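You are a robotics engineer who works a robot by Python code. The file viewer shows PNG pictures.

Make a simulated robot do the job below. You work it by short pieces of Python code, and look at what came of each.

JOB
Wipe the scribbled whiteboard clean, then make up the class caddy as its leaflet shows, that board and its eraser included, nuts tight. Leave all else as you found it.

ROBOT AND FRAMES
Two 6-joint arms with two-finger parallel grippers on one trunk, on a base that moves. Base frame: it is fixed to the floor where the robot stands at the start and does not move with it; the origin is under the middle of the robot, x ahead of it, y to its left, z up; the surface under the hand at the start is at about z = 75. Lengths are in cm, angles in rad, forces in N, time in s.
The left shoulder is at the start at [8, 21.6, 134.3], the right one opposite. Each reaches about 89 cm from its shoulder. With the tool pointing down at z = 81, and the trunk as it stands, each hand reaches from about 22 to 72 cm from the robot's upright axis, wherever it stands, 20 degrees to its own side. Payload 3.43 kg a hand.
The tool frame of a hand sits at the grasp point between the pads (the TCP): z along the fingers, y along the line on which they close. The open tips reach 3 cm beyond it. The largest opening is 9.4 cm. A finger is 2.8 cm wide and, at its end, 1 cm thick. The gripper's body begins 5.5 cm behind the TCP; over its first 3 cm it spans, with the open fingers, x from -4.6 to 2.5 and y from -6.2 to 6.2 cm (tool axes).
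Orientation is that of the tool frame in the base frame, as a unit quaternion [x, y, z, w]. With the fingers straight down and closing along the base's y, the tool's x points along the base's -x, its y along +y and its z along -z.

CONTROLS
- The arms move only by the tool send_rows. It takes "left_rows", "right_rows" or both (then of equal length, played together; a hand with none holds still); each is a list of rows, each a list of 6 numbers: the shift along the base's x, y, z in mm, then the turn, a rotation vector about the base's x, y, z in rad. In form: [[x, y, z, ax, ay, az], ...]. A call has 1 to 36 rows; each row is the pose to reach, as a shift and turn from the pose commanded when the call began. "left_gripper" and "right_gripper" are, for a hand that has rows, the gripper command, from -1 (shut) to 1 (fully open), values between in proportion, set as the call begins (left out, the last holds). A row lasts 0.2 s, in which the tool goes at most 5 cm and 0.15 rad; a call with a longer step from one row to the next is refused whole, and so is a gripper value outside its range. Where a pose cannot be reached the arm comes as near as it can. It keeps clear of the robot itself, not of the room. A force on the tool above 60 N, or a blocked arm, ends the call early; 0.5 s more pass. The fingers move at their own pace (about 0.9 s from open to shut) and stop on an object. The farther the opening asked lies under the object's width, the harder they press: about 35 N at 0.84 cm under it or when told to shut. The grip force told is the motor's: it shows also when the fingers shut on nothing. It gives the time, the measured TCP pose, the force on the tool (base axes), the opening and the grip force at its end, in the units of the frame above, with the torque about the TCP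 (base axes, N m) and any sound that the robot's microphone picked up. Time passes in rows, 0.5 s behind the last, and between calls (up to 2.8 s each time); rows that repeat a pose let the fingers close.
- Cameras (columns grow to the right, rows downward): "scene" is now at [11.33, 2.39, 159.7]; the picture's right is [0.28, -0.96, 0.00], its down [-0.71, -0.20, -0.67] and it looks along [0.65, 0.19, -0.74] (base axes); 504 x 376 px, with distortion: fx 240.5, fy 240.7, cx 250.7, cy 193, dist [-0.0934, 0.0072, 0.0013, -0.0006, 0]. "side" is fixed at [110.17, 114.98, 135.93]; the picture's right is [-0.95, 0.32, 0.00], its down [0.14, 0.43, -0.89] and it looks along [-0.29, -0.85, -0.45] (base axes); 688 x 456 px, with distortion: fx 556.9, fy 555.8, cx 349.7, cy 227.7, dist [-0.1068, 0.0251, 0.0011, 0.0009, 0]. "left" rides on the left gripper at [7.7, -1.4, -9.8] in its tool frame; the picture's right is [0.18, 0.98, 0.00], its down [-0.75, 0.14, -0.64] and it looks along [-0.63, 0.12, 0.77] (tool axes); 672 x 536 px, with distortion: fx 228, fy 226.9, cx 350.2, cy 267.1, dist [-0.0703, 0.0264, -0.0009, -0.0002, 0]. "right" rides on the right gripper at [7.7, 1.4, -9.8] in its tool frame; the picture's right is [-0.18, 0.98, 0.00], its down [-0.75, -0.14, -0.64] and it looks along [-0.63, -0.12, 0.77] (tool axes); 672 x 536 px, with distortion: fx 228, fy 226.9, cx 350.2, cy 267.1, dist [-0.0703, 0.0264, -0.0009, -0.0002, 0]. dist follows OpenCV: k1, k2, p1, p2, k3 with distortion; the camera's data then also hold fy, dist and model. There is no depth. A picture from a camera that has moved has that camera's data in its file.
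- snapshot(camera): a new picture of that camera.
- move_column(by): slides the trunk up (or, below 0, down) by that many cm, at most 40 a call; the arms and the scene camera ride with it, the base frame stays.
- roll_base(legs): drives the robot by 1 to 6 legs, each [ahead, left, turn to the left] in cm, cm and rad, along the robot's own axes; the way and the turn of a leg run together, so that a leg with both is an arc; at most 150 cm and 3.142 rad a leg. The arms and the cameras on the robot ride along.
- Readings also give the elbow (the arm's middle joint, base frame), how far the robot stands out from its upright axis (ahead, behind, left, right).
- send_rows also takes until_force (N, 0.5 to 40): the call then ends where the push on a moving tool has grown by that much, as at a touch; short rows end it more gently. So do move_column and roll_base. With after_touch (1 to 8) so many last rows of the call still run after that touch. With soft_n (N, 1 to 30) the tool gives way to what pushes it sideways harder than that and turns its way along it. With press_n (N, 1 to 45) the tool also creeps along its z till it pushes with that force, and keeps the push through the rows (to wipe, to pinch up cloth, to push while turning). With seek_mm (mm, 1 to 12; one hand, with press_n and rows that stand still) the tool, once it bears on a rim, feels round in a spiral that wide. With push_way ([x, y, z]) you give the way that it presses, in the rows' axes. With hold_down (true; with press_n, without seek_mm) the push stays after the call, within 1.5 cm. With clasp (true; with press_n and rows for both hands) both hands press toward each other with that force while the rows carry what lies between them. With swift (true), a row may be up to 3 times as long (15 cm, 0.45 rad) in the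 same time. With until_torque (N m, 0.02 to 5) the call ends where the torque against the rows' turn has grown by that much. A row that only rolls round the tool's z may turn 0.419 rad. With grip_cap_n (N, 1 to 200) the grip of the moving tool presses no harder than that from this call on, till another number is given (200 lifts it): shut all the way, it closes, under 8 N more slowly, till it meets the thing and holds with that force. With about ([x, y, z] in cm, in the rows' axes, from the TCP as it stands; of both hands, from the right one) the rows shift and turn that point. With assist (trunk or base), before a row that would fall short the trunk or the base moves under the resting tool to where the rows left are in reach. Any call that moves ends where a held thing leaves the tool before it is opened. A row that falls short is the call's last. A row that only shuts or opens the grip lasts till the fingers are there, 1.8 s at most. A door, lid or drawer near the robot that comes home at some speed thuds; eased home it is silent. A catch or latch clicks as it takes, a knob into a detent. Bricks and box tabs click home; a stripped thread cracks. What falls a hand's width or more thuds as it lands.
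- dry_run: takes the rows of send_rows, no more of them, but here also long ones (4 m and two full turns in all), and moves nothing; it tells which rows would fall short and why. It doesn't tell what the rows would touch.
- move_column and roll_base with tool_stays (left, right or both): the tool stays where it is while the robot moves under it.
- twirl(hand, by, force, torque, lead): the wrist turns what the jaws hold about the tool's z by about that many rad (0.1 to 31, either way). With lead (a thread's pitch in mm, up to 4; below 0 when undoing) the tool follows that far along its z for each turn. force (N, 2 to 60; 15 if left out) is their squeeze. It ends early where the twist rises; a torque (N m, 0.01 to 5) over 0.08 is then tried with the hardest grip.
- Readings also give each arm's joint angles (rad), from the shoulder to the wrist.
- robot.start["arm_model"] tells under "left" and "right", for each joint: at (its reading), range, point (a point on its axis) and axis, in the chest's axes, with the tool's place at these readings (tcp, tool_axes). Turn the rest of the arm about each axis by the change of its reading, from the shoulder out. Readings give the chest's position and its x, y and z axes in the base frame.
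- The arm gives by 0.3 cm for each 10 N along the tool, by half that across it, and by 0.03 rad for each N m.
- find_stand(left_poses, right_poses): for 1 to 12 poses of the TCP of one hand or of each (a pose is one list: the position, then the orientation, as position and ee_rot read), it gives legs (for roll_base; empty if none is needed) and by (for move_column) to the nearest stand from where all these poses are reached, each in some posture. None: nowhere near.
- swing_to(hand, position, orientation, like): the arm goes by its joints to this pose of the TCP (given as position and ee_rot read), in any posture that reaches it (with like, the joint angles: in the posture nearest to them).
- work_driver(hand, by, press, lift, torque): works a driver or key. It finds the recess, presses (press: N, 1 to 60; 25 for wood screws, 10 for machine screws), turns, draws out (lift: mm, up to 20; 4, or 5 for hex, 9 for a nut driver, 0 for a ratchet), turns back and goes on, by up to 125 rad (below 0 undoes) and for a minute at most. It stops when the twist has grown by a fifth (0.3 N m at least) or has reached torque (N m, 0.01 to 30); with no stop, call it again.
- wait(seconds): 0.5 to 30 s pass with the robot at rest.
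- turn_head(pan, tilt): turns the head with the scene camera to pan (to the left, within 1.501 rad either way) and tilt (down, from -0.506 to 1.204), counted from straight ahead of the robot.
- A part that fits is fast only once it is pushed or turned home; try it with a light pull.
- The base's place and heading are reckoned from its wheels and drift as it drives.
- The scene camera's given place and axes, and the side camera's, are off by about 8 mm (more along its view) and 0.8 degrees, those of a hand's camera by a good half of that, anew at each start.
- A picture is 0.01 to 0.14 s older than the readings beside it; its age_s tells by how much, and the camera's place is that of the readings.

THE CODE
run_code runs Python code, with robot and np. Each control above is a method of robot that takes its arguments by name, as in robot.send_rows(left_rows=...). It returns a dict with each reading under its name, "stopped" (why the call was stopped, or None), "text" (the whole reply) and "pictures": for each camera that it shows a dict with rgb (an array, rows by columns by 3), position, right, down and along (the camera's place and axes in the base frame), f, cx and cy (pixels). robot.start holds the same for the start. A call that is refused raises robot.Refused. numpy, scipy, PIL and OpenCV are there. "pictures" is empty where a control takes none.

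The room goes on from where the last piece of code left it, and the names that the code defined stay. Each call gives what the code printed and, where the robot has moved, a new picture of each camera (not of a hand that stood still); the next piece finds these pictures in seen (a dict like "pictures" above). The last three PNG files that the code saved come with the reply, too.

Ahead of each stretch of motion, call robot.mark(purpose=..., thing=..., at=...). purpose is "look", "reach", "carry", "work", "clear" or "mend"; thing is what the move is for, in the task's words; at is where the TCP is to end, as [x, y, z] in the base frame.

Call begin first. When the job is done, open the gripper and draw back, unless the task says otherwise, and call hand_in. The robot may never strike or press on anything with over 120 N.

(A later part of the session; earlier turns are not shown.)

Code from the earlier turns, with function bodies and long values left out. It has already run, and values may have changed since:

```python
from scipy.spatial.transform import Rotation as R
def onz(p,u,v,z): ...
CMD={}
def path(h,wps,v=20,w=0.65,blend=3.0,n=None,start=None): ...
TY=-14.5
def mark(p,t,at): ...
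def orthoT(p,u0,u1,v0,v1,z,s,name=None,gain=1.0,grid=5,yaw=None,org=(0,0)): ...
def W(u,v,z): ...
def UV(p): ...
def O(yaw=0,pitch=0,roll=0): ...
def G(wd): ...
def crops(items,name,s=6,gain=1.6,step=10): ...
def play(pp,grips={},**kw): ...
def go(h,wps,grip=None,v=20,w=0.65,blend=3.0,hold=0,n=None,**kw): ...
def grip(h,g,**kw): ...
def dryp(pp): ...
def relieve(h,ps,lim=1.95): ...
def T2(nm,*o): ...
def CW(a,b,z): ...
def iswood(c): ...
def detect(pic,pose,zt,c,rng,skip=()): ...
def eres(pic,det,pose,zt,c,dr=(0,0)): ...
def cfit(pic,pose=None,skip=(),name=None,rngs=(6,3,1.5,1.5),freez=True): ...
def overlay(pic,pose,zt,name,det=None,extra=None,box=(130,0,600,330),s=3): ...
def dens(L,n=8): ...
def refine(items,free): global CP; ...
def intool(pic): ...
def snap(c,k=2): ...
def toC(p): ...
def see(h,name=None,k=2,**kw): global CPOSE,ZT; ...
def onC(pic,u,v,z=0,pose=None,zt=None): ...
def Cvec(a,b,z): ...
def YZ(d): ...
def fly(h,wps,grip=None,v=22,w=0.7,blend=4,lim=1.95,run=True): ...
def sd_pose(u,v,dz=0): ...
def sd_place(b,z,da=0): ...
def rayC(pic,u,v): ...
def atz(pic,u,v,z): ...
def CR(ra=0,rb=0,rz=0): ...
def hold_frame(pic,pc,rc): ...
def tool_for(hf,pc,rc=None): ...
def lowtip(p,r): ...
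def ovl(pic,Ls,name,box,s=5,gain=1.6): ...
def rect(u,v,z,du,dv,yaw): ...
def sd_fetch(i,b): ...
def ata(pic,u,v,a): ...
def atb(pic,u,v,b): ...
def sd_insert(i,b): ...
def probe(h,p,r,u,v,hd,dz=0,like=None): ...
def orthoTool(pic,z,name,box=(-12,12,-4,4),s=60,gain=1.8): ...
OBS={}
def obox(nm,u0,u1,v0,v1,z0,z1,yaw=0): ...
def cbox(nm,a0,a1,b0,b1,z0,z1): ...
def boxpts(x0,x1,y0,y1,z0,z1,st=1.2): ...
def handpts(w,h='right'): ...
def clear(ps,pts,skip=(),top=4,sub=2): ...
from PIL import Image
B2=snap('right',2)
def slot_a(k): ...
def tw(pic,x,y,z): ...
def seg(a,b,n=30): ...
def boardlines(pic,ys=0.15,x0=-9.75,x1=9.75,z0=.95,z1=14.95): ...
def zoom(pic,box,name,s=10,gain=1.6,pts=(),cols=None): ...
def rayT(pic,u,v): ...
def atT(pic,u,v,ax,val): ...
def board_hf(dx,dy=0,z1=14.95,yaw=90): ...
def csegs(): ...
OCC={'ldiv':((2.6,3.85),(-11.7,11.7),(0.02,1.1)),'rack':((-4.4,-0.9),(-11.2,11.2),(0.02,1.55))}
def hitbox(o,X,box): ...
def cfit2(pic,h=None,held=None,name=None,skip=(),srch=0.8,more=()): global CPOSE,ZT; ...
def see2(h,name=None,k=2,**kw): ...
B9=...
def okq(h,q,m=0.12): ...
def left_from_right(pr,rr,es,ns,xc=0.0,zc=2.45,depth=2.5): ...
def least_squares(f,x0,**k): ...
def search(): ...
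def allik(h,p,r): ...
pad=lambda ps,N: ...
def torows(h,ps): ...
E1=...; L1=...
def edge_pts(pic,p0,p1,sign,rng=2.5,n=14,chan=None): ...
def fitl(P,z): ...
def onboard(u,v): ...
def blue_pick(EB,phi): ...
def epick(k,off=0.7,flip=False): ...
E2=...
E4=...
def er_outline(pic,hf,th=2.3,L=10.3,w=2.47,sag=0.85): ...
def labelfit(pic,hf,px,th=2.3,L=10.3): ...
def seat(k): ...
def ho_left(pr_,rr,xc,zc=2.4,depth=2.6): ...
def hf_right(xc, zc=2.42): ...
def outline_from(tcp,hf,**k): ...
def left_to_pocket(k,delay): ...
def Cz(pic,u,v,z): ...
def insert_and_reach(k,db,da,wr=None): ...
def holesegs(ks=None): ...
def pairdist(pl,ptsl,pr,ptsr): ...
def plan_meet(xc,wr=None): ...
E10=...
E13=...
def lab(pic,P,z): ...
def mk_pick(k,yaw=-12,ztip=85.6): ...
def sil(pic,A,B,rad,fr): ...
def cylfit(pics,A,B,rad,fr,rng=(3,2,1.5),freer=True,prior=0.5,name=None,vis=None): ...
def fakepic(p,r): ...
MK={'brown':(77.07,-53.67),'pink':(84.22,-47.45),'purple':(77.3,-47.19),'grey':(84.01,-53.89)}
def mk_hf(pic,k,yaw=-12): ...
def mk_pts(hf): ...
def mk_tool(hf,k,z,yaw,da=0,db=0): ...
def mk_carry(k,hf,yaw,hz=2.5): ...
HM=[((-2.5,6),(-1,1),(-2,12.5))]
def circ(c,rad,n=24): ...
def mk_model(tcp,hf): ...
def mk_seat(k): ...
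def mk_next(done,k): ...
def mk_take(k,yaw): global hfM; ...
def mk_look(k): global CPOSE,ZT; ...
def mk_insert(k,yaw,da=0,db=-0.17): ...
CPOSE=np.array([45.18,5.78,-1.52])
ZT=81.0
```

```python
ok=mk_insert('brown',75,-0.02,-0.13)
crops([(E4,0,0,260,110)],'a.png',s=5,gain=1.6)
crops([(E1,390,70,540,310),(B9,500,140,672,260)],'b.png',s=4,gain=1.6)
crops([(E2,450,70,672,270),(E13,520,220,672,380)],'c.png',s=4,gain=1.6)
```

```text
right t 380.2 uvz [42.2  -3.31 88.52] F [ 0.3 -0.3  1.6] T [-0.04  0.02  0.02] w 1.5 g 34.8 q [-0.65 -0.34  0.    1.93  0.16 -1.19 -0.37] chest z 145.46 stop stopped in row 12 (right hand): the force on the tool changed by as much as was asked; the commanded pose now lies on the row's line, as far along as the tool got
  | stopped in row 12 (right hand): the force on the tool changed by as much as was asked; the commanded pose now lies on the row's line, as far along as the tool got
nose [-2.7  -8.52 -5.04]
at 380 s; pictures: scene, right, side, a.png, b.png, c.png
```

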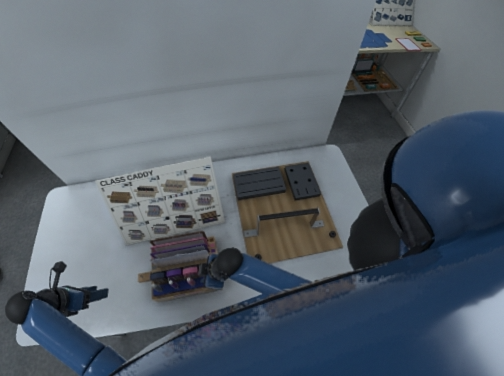

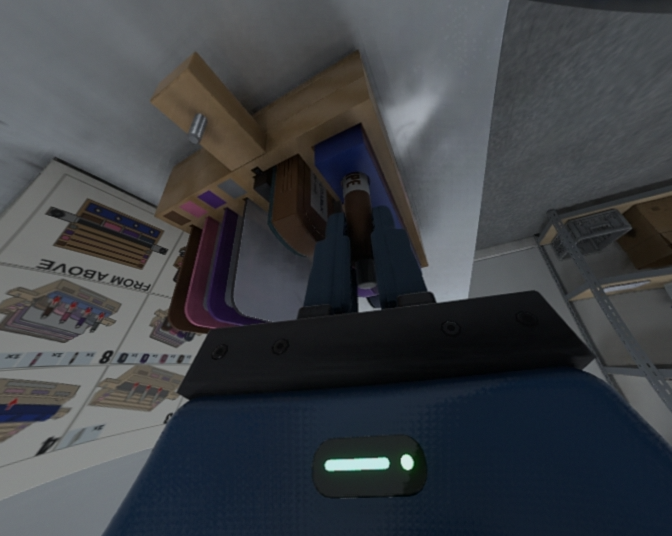

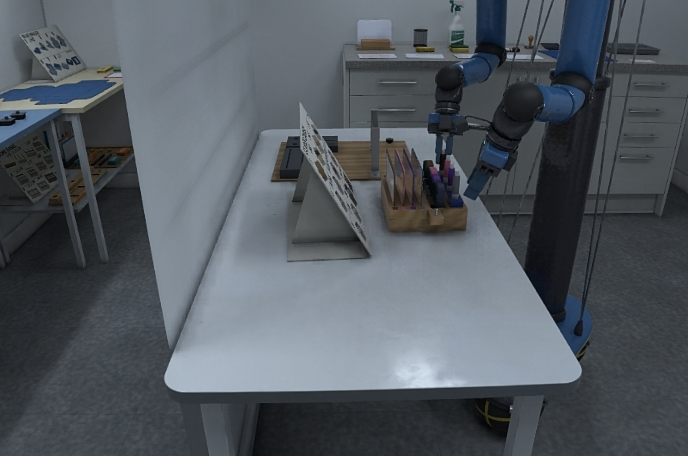

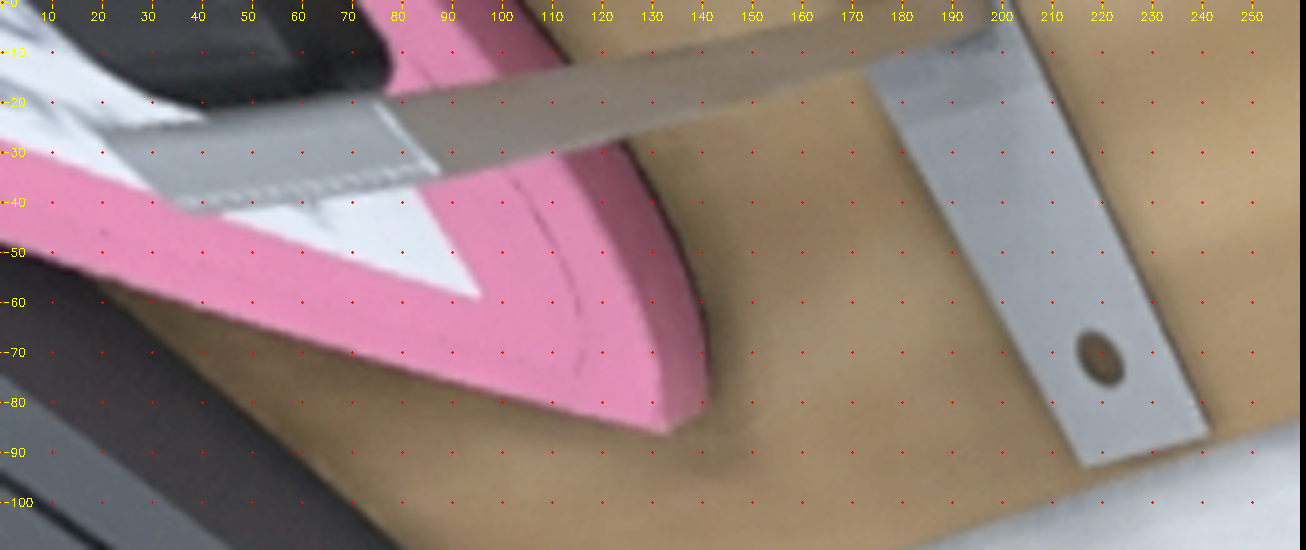

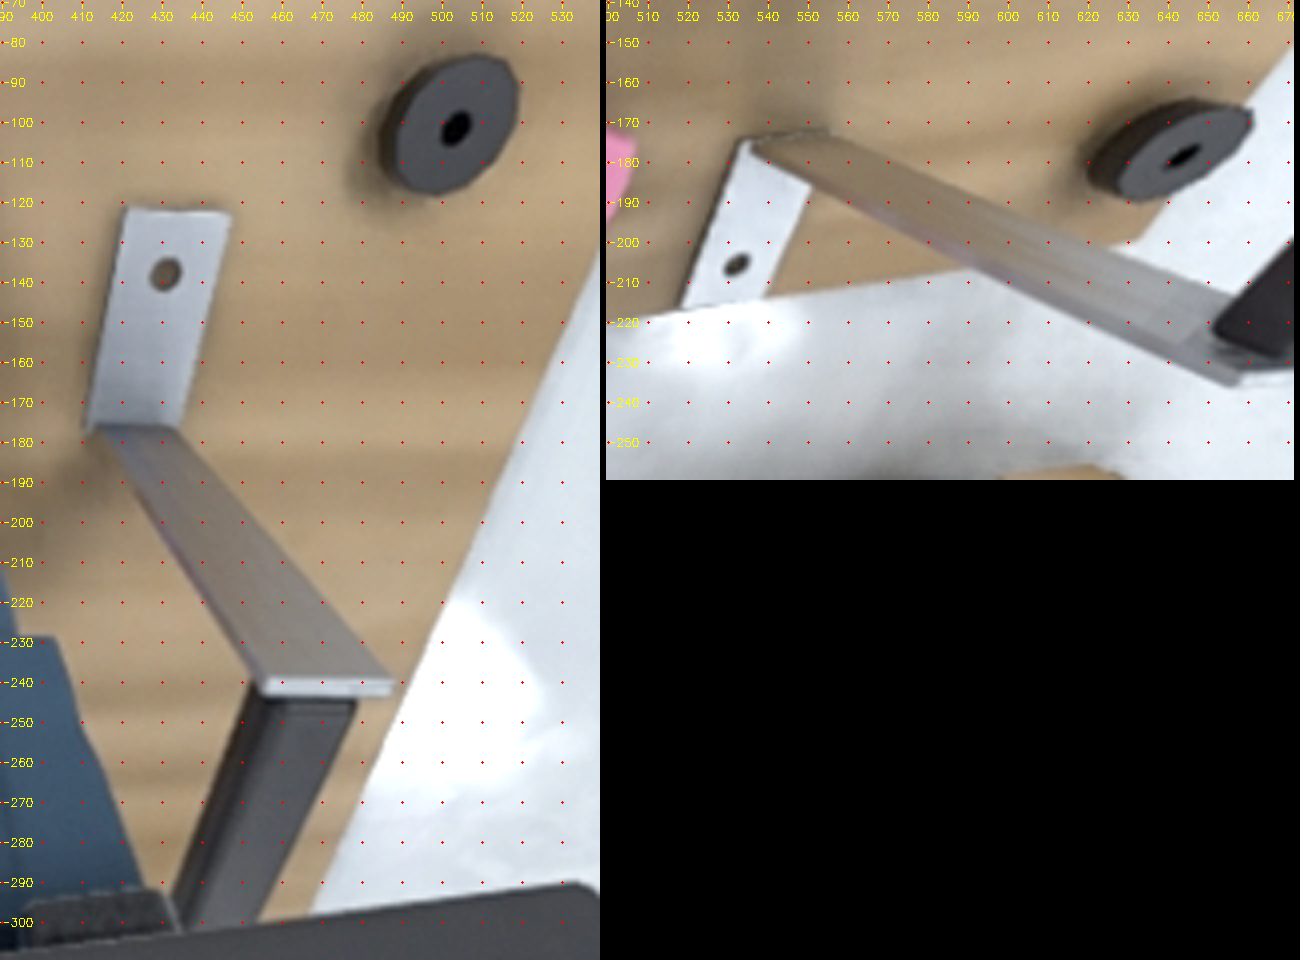

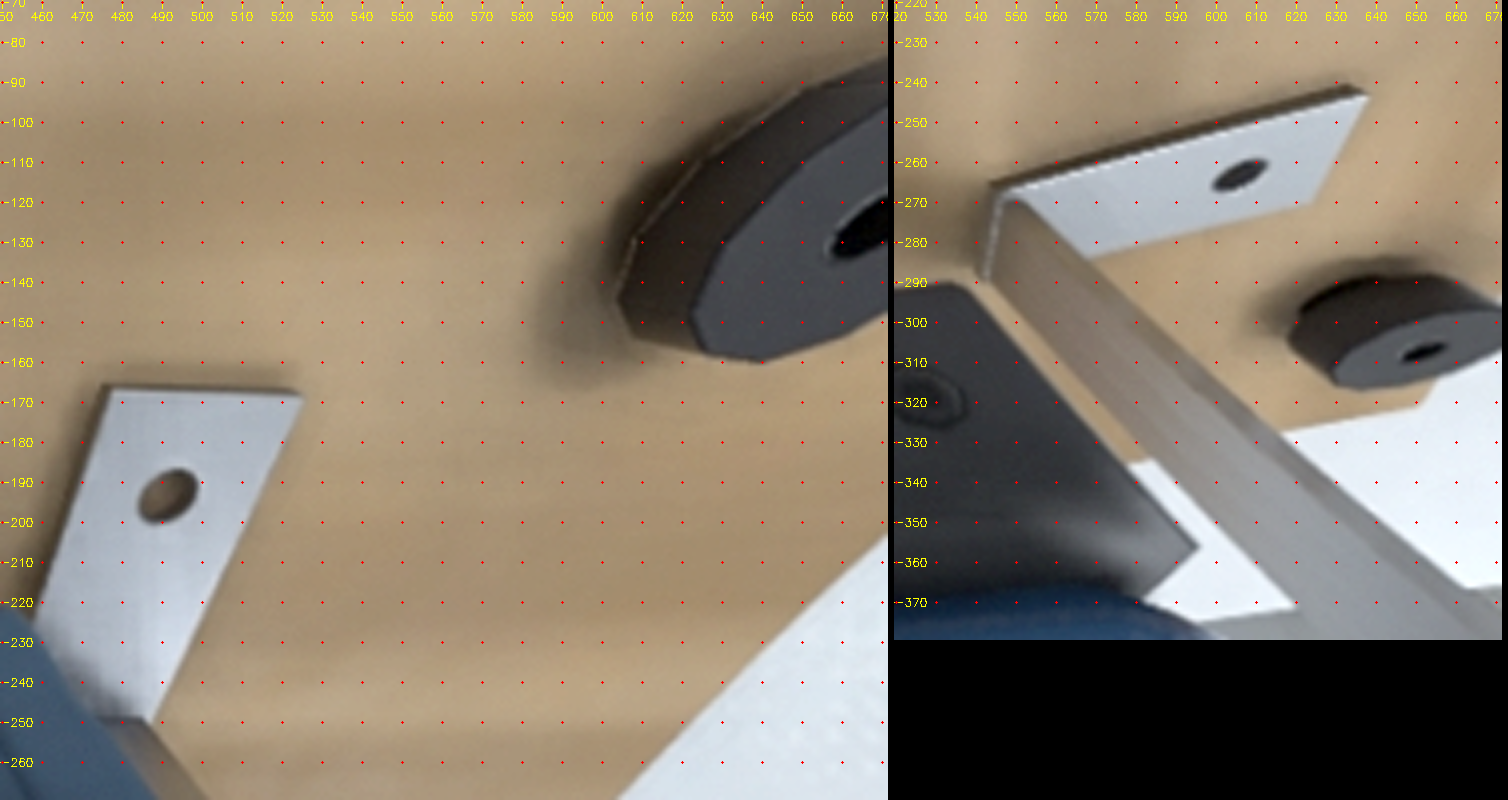

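```python
hR=T2('hole R',(E1,430.8,138),(E2,491.3,193.3),(E13,606,263)); hL=T2('hole L',(E4,219.7,71),(B9,532,205.5),(B2,513,227.5))
nR=T2('nut R',(E1,503.5,101.5),(E13,652,307.3)); nL=T2('nut L',(B9,644.3,178.3),(B2,628,202),(E10,322.5,11))
for nm,pic,px in[('R',E1,(430.8,138)),('R',E2,(491.3,193.3)),('R',E13,(606,263)),('L',E4,(219.7,71)),('L',B9,(532,205.5))]: print(nm,UV(np.ravel(onz(pic,*px,76.0))).round(2))
print('strap R top',[UV(np.ravel(onz(E1,*p,89.85))).round(2) for p in[(455,239.3),(488,239.5),(455,243),(487,243.3)]])
print('strap L top',[UV(np.ravel(onz(E4,*p,89.85))).round(2) for p in[(75,20),(87.5,34.5)]],[UV(np.ravel(onz(B2,*p,89.85))).round(2) for p in[(634,281),(672,279)]])
print('bar',[UV(np.ravel(onz(E1,*p,89.6))).round(2) for p in[(459,245),(479,245),(436,300),(454,298)]])
orthoT(E2,53,60,-55,-46,76.0,110,'a.png',gain=1.6,grid=1)
orthoT(E1,46,55,-60,-50,77.1,90,'b.png',gain=2.0,grid=1)
Image.fromarray(zoom(L1,(470,0,660,300),None,4,1.7)).save('c.png')
```

```text
hole R [ 56.16 -51.17  76.04] [0.04 0.06 0.03]
hole L [ 58.81 -20.29  75.89] [0.04 0.12 0.08]
nut R [ 50.14 -54.21  77.21] [0.01 0.01]
nut L [ 47.74 -21.74  77.06] [0.27 0.09 0.36]
R [ 56.14 -51.12  76.  ]
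R [ 56.18 -51.2   76.  ]
R [ 56.05 -51.23  76.  ]
L [ 58.78 -20.26  76.  ]
L [ 58.93 -20.49  76.  ]
strap R top [array([ 57.76, -47.34,  89.85]), array([ 55.41, -47.21,  89.85]), array([ 57.68, -47.03,  89.85]), array([ 55.38, -46.89,  89.85])]
strap L top [array([ 57.23, -24.36,  89.85]), array([ 57.26, -24.03,  89.85])] [array([ 59.7 , -24.42,  89.85]), array([ 57.65, -24.17,  89.85])]
bar [array([ 57.22, -46.67,  89.6 ]), array([ 55.75, -46.59,  89.6 ]), array([ 57.78, -40.86,  89.6 ]), array([ 56.23, -41.02,  89.6 ])]
at 380 s; pictures: a.png, b.png, c.png
```

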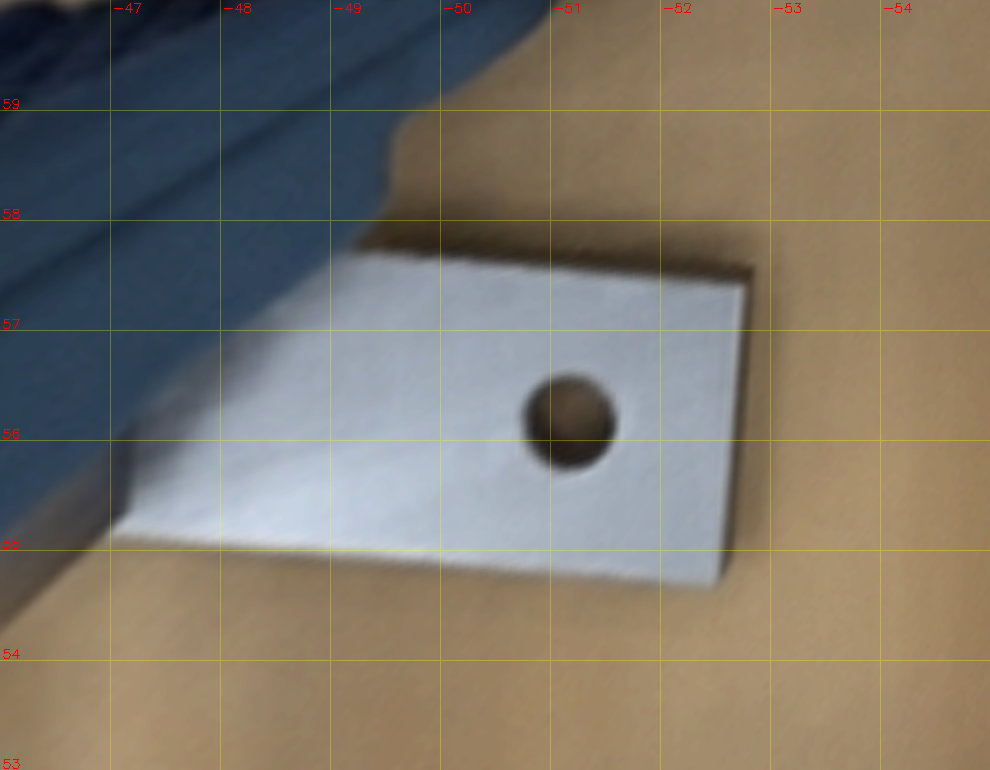

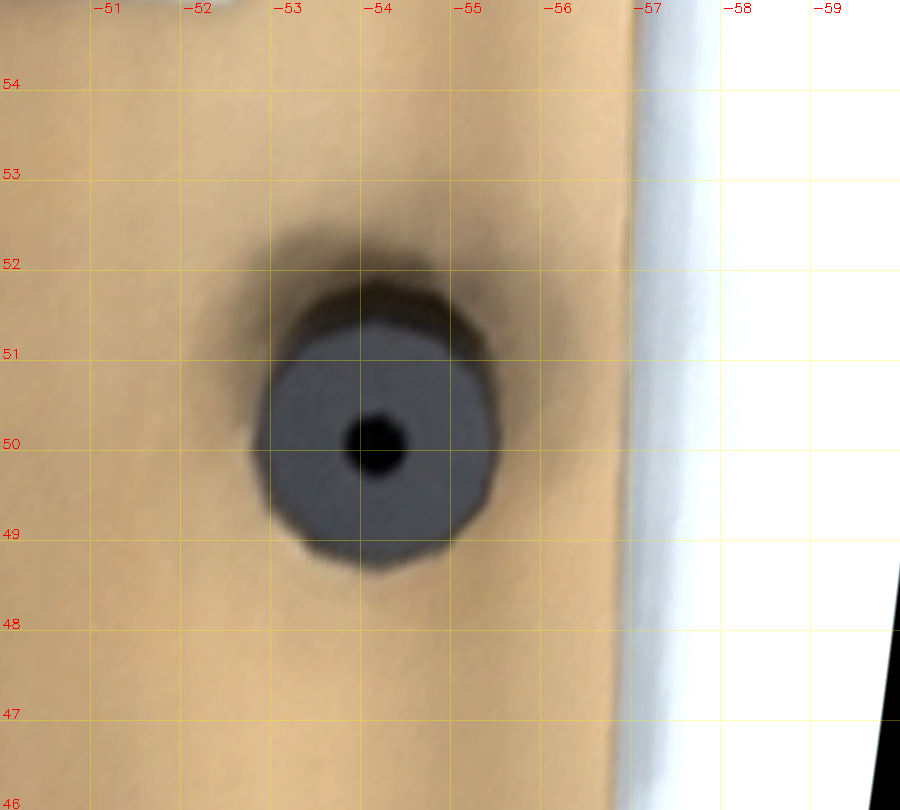

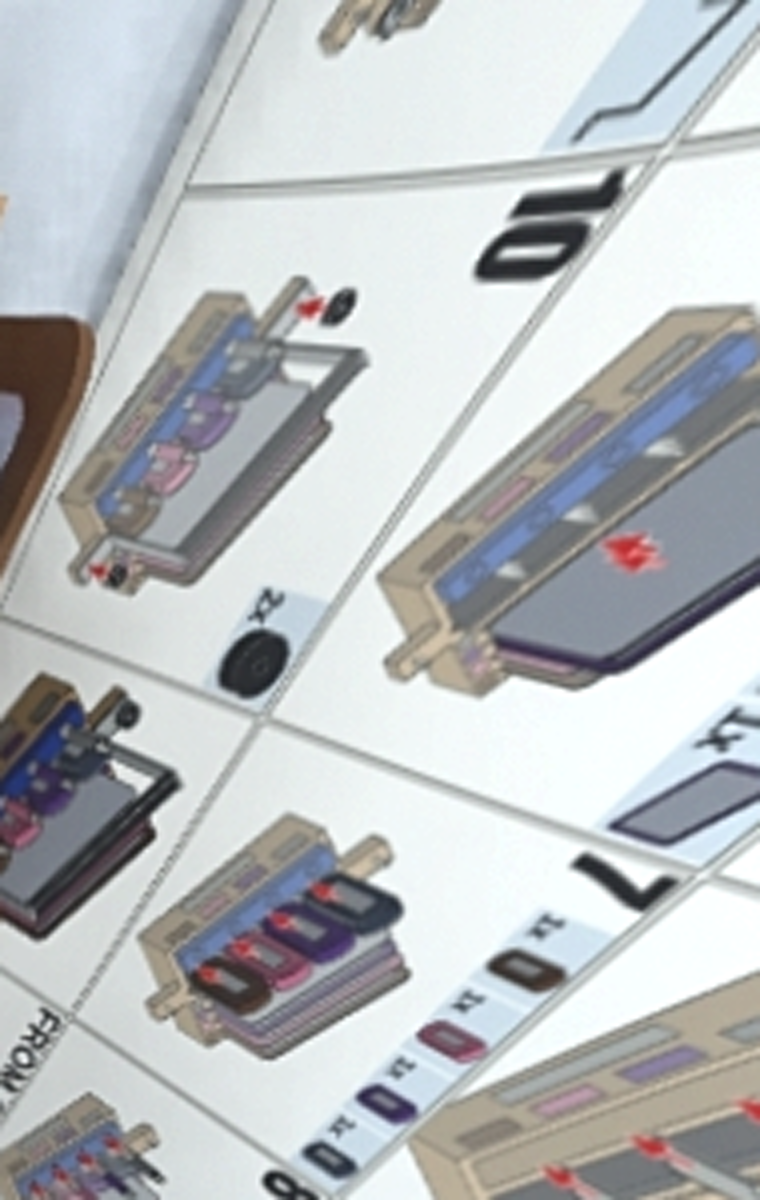

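```python
M13=snap('right',3); L24=snap('left',3)
cfit2(M13,'right',HM,srch=0.4)
def er_c(k,sg):
    b=sg*11.05; return [np.array([CW(*p) for p in np.r_[seg((0.2,b,0),(0.2,b,4.65),12),seg((0.2,b,4.65),(2.4,b,4.65),8),seg((2.4,b,0),(2.4,b,4.65),12)]]),
      np.array([CW(*p) for p in np.r_[seg((2.64,sg*11.1,1.05),(3.82,sg*11.1,1.05),6),seg((3.82,sg*11.1,0),(3.82,sg*11.1,1.05),4)]]),circ(CW(3.19,sg*15.45,1.77),.3,10),circ(CW(3.19,sg*15.45,0),.3,10)]
zoom(M13,(170,90,350,260),'a.png',6,2.0,pts=er_c('brown',-1))
c0,z0=CPOSE.copy(),ZT; CPOSE,ZT=np.array([45.17,5.54,-1.62]),80.87
zoom(L24,(370,110,510,190),'b.png',9,2.0,pts=er_c('blue',1)); CPOSE,ZT=c0,z0
crops([(M13,180,105,220,150)],'c.png',s=20,gain=1.8)
```

```text
caddy [45.08  5.71 -1.44] 81.05 moved [-0.11 -0.12 -0.01  0.08] n 172 of 196 med 0.29 sd [0.005 0.009 0.035 0.012]
tcp in caddy [-2.73 -9.04  7.46] rot [ 15.87 -21.63  73.45]
at 380 s; pictures: a.png, b.png, c.png
```

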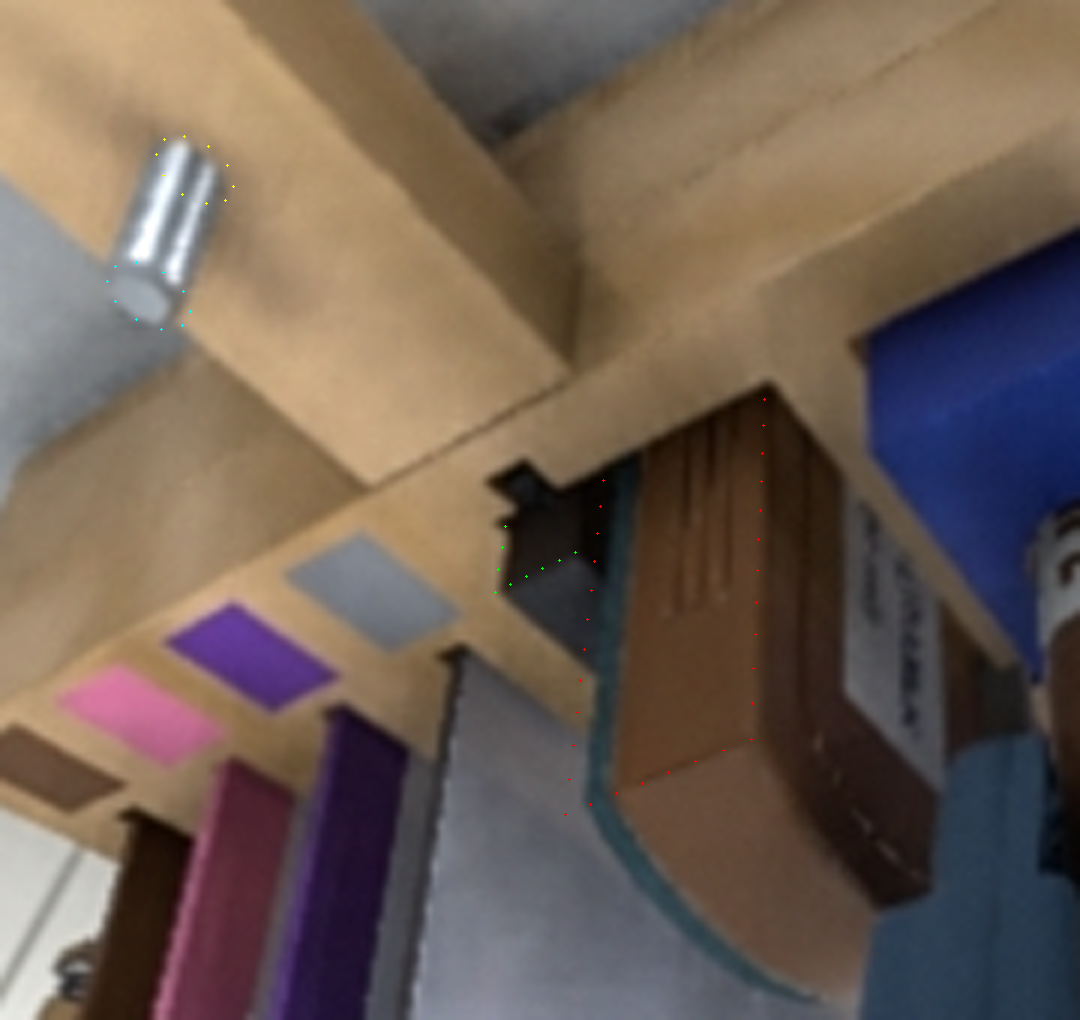

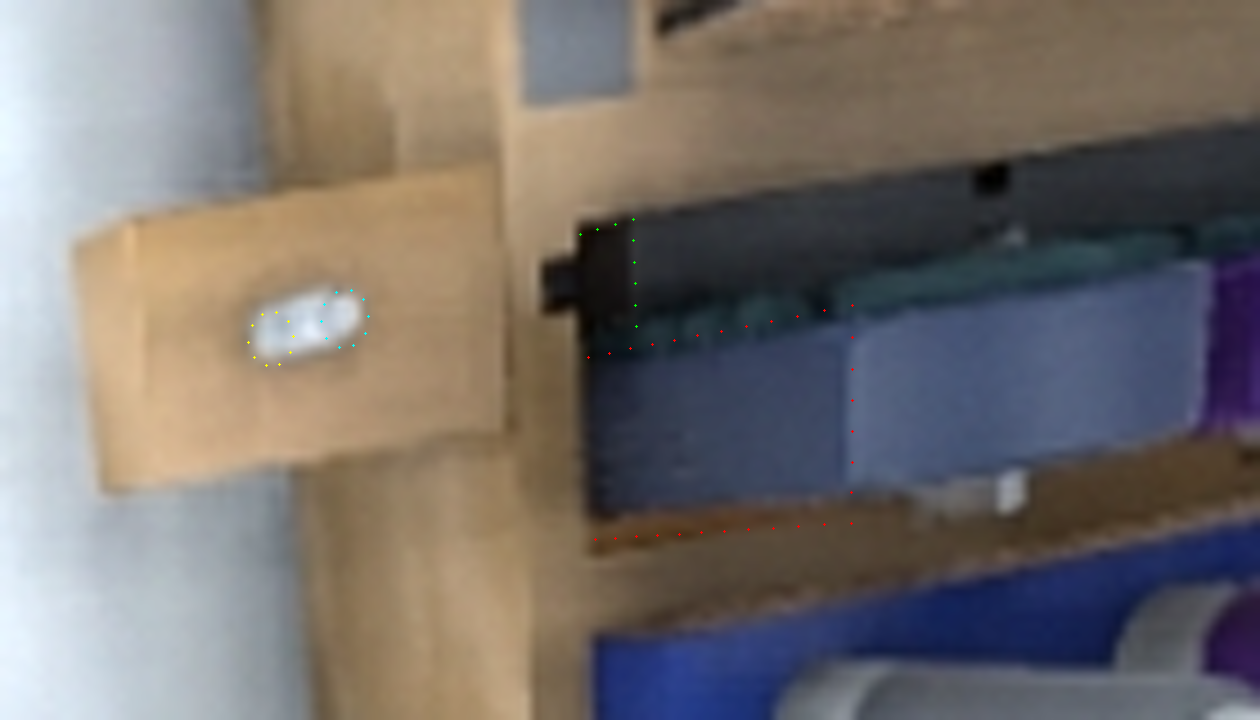

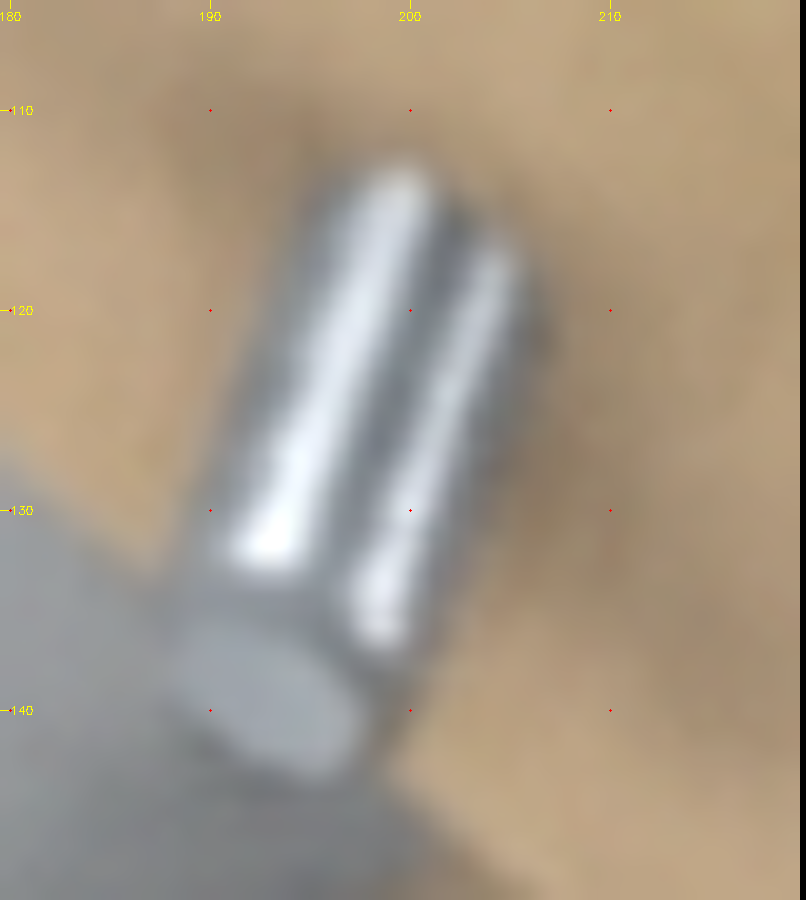

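```python
CPOSE=np.array([45.17,5.76,-1.5]); ZT=80.97
mk_seat('brown')
HC=np.array([57.48,-35.77]); HY=-4.98
pgh=W(*HC,90.6); rgh=O(90+HY)
p0,r0=CMD['right']; s1=p0-3.0*r0.apply([0,0,1])+[0,0,3.5]
wps=[(s1,r0),(W(52,-22,97),O(82,10)),(pgh+[0,0,6],rgh),(pgh+[0,0,4],rgh)]
ps=[CMD['right']]*3+relieve('right',path('right',wps,22,0.6,2.5)); c=clear(ps[6:],handpts(2.7))
if c>1.2 and dryp({'right':ps}):
    mark('reach','handle',pgh); r=play({'right':ps},{'right':G(2.7)})
    H1=snap('right',3)
    orthoT(H1,52,63,-50,-22,89.6,45,'a.png',gain=2.0,grid=1)
```

```text
clear [('hbar', (1.73, 8)), ('hlegL', (4.36, 4)), ('k_brown', (4.97, 0)), ('s_plain', (5.85, 0))]
dry 15 every row is in reach
right t 384.0 uvz [ 57.55 -35.83  94.67] F [ 0.1  0.4 -0.4] T [-0.01 -0.02  0.  ] w 2.7 g 0.0 q [ 0.45 -0.08  0.    1.96 -0.   -1.88 -1.66] chest z 145.47 stop None
at 384 s; pictures: scene, right, side, a.png
```

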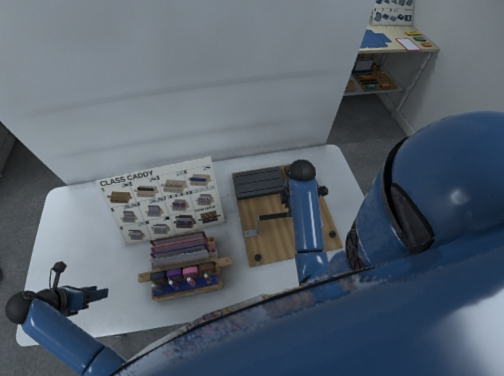

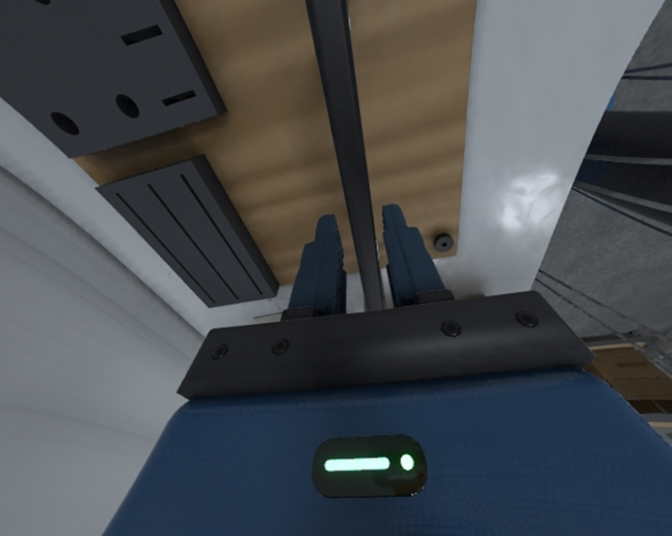

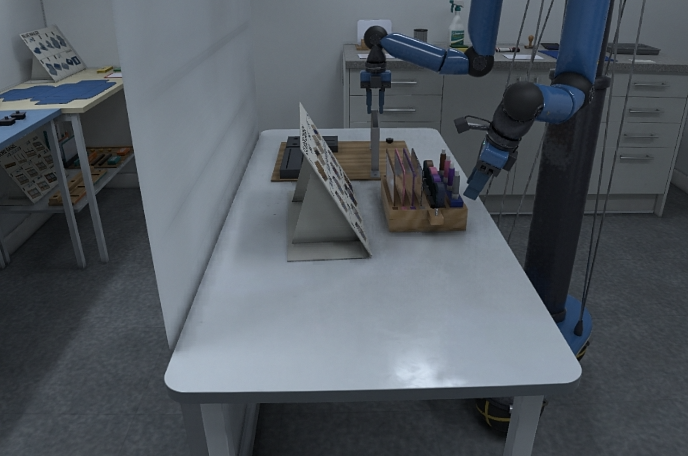

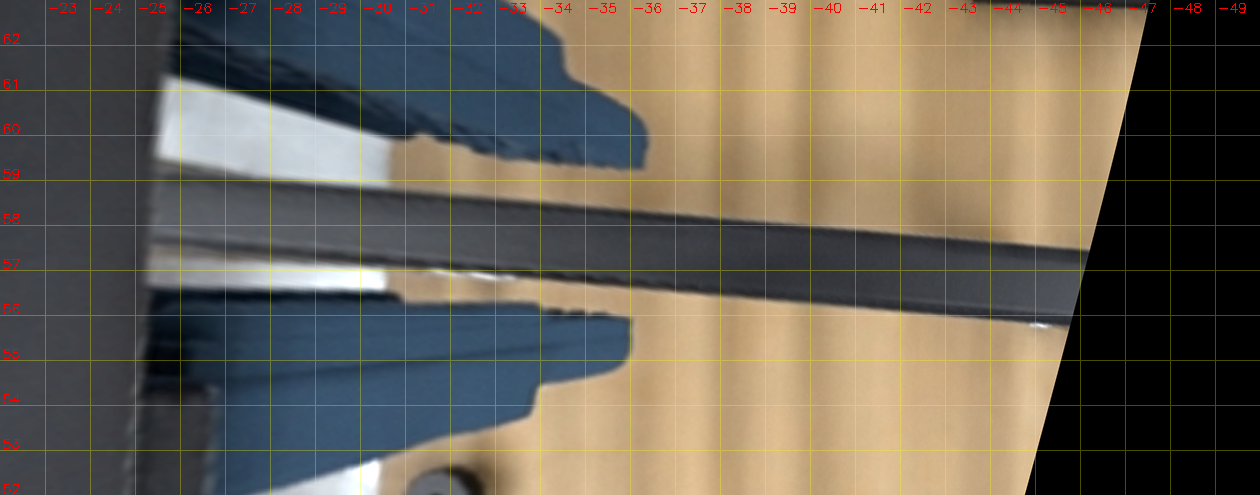

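```python
pgh=W(57.47,-35.77,90.5)
r=go('right',[(pgh,rgh)],v=9)
H2=snap('right',3)
r=grip('right',-1)
H3=snap('right',3); print(UV(H2['tcp'][0]),UV(H3['tcp'][0]),np.degrees(UV((H3['tcp'][1]*rgh.inv()).as_rotvec())))
crops([(H2,280,0,420,320),(H3,280,0,420,320)],'a.png',s=3,gain=2.0)
```

```text
right t 385.3 uvz [ 57.57 -35.95  90.58] F [ 0.1 -0.4 -0.2] T [ 0.01 -0.02 -0.01] w 2.7 g 0.1 q [ 0.46 -0.09  0.    1.84 -0.   -1.75 -1.66] chest z 145.47 stop None
right t 386.1 uvz [ 57.58 -35.95  90.55] F [ 0.4 -0.2  0.1] T [0.   0.   0.01] w 1.71 g 34.7 q [ 0.45 -0.09  0.    1.84 -0.   -1.75 -1.66] chest z 145.47 stop None
[ 57.479 -35.803  90.496] [ 57.487 -35.814  90.487] [-0.159  0.172 -0.179]
at 386 s; pictures: scene, right, side, a.png
```

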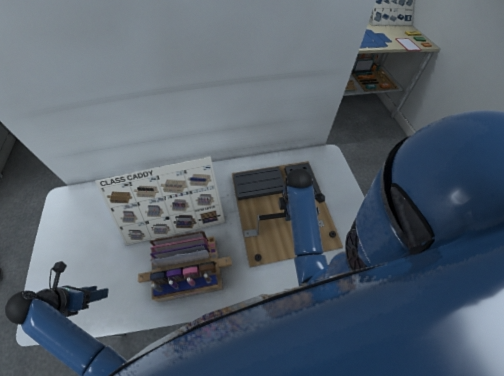

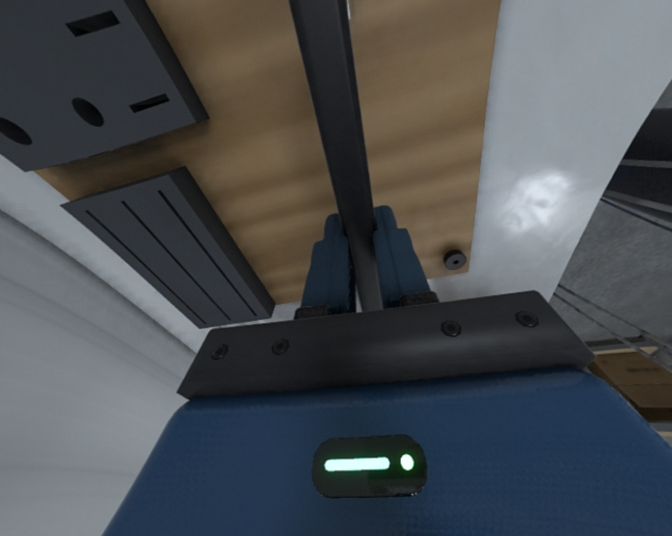

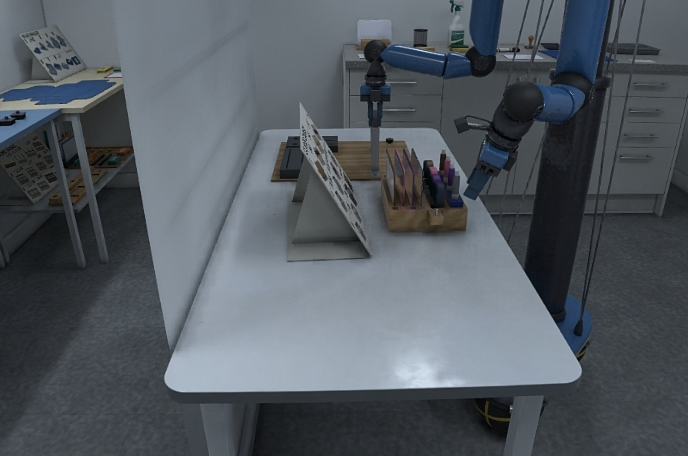

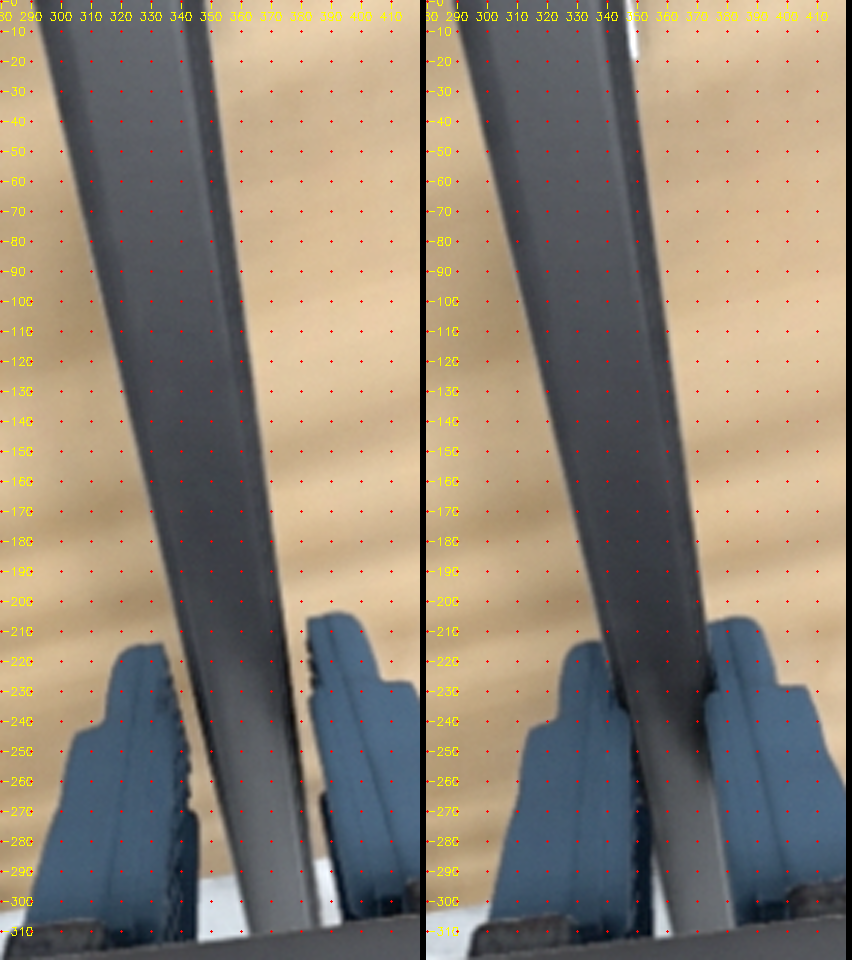

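```python
t,r=H3['tcp']; hfH=(r.inv().apply(W(*HC,75.75)-t),r.inv()*R.from_rotvec([0,0,np.radians(TY+HY)])); print(hfH[0])
HPm=np.r_[boxpts(-.9,.9,-11.3,11.3,12.2,14.0,.7),boxpts(-1.2,1.2,11.25,11.55,0,14.1,.5),boxpts(-1.2,1.2,-11.55,-11.25,0,14.1,.5),boxpts(-1.35,1.35,11.25,17.05,0,.3,.5),boxpts(-1.35,1.35,-17.05,-11.25,0,.3,.5)]
HPt=hfH[0]+hfH[1].apply(HPm)
for k in('hbar','hlegL','hlegR'): del OBS[k]
cbox('div',-0.5,3.85,-11.12,11.12,-1,1.5)
SA,SB=3.19,15.45
hov=tool_for(hfH,(SA+1.2,0,2.5)); back=tool_for(hfH,(17.6,0,2.7))
p0,r0=CMD['right']
wps=[(p0+[0,0,3],r0),(W(62,-31,98),O(87)),(W(62.8,-10,98.4),back[1]),back,(back[0]+Cvec(-2,0,0),back[1]),hov]
ps=relieve('right',path('right',wps,15,0.5,1.8),lim=1.99); c=clear(ps[2:],HPt,top=7); clear(ps,handpts(1.7))
print(len(ps),[toC(p).round(1).tolist() for p,r in ps[-12:]])
pairdist([CMD['left']]*len(ps),handpts(3.8,'left'),ps,np.r_[HPt,handpts(1.7)])
dryp({'right':ps})
```

```text
[-0.088 -0.03  14.736]
clear [('p_blue', (0.44, 20)), ('p_brown', (0.5, 20)), ('stud-1', (0.72, 20)), ('stud1', (0.72, 20)), ('div', (1.01, 20)), ('s_purple', (1.35, 18)), ('s_plain', (1.35, 20))]
clear [('s_plain', (5.2, 22)), ('s_pink', (5.21, 20)), ('s_purple', (5.23, 21)), ('s_brown', (5.37, 19))]
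23 [[18.0, -15.6, 17.4], [18.0, -12.7, 17.4], [17.9, -9.8, 17.4], [17.8, -7.0, 17.4], [17.7, -4.1, 17.4], [17.5, -1.3, 17.4], [15.8, -0.0, 17.4], [13.0, -0.0, 17.4], [10.1, -0.0, 17.3], [7.2, -0.0, 17.3], [5.1, -0.0, 17.2], [4.4, -0.0, 17.2]]
hand to hand [51. 50. 48. 47. 45. 43. 40. 38. 35. 33. 31. 29. 27. 25. 23. 22. 21. 19. 16. 14. 12. 11. 11.]
dry 23 every row is in reach
at 386 s; pictures: scene, side
```

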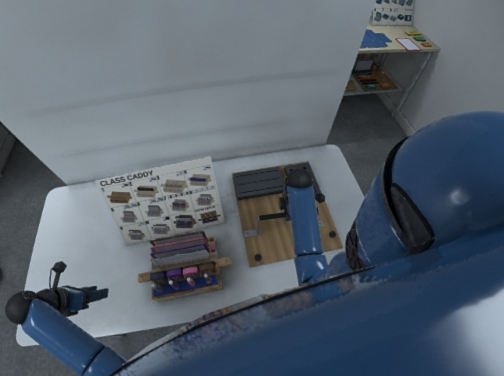

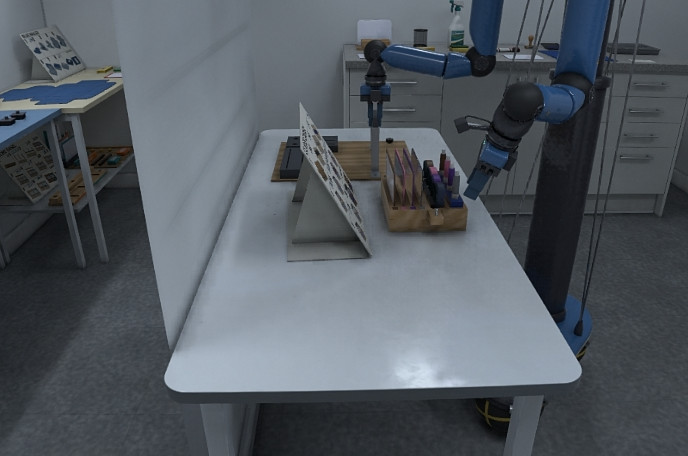

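```python
pa=path('right',wps[:4],17,0.5,1.8); pb=path('right',[hov],12,0.5,0,start=back)
ps=relieve('right',pa+pb,lim=1.99); print(len(ps))
if dryp({'right':ps}):
    mark('carry','handle',tool_for(hfH,(SA,0,0))[0]); r=play({'right':ps})
    H4=snap('right',3); L25=snap('left',3)
    OCC['hb']=((3.4,5.4),(-11.6,11.6),(14.4,16.7))
    cfit2(H4,'right',None,'a.png',srch=0.4)
    Image.fromarray(L25['rgb'].astype(np.uint8)).resize((1344,1072),Image.LANCZOS).save('c.png')
```

```text
24
dry 24 every row is in reach
right t 391.4 uvz [49.68  5.52 98.23] F [-0.3 -0.4 -0.7] T [0.01 0.   0.01] w 1.71 g 35.2 q [-0.7   0.23  0.    1.7   0.   -1.93 -0.56] chest z 145.51 stop None
caddy [45.16  5.78 -1.47] 80.95 moved [-0.01  0.02  0.03 -0.02] n 53 of 53 med 0.18 sd [0.013 0.016 0.087 0.03 ]
tcp in caddy [ 4.45 -0.06 17.25] rot [ 0.07 -0.04 89.97]
at 391 s; pictures: scene, right, side, a.png, c.png
```

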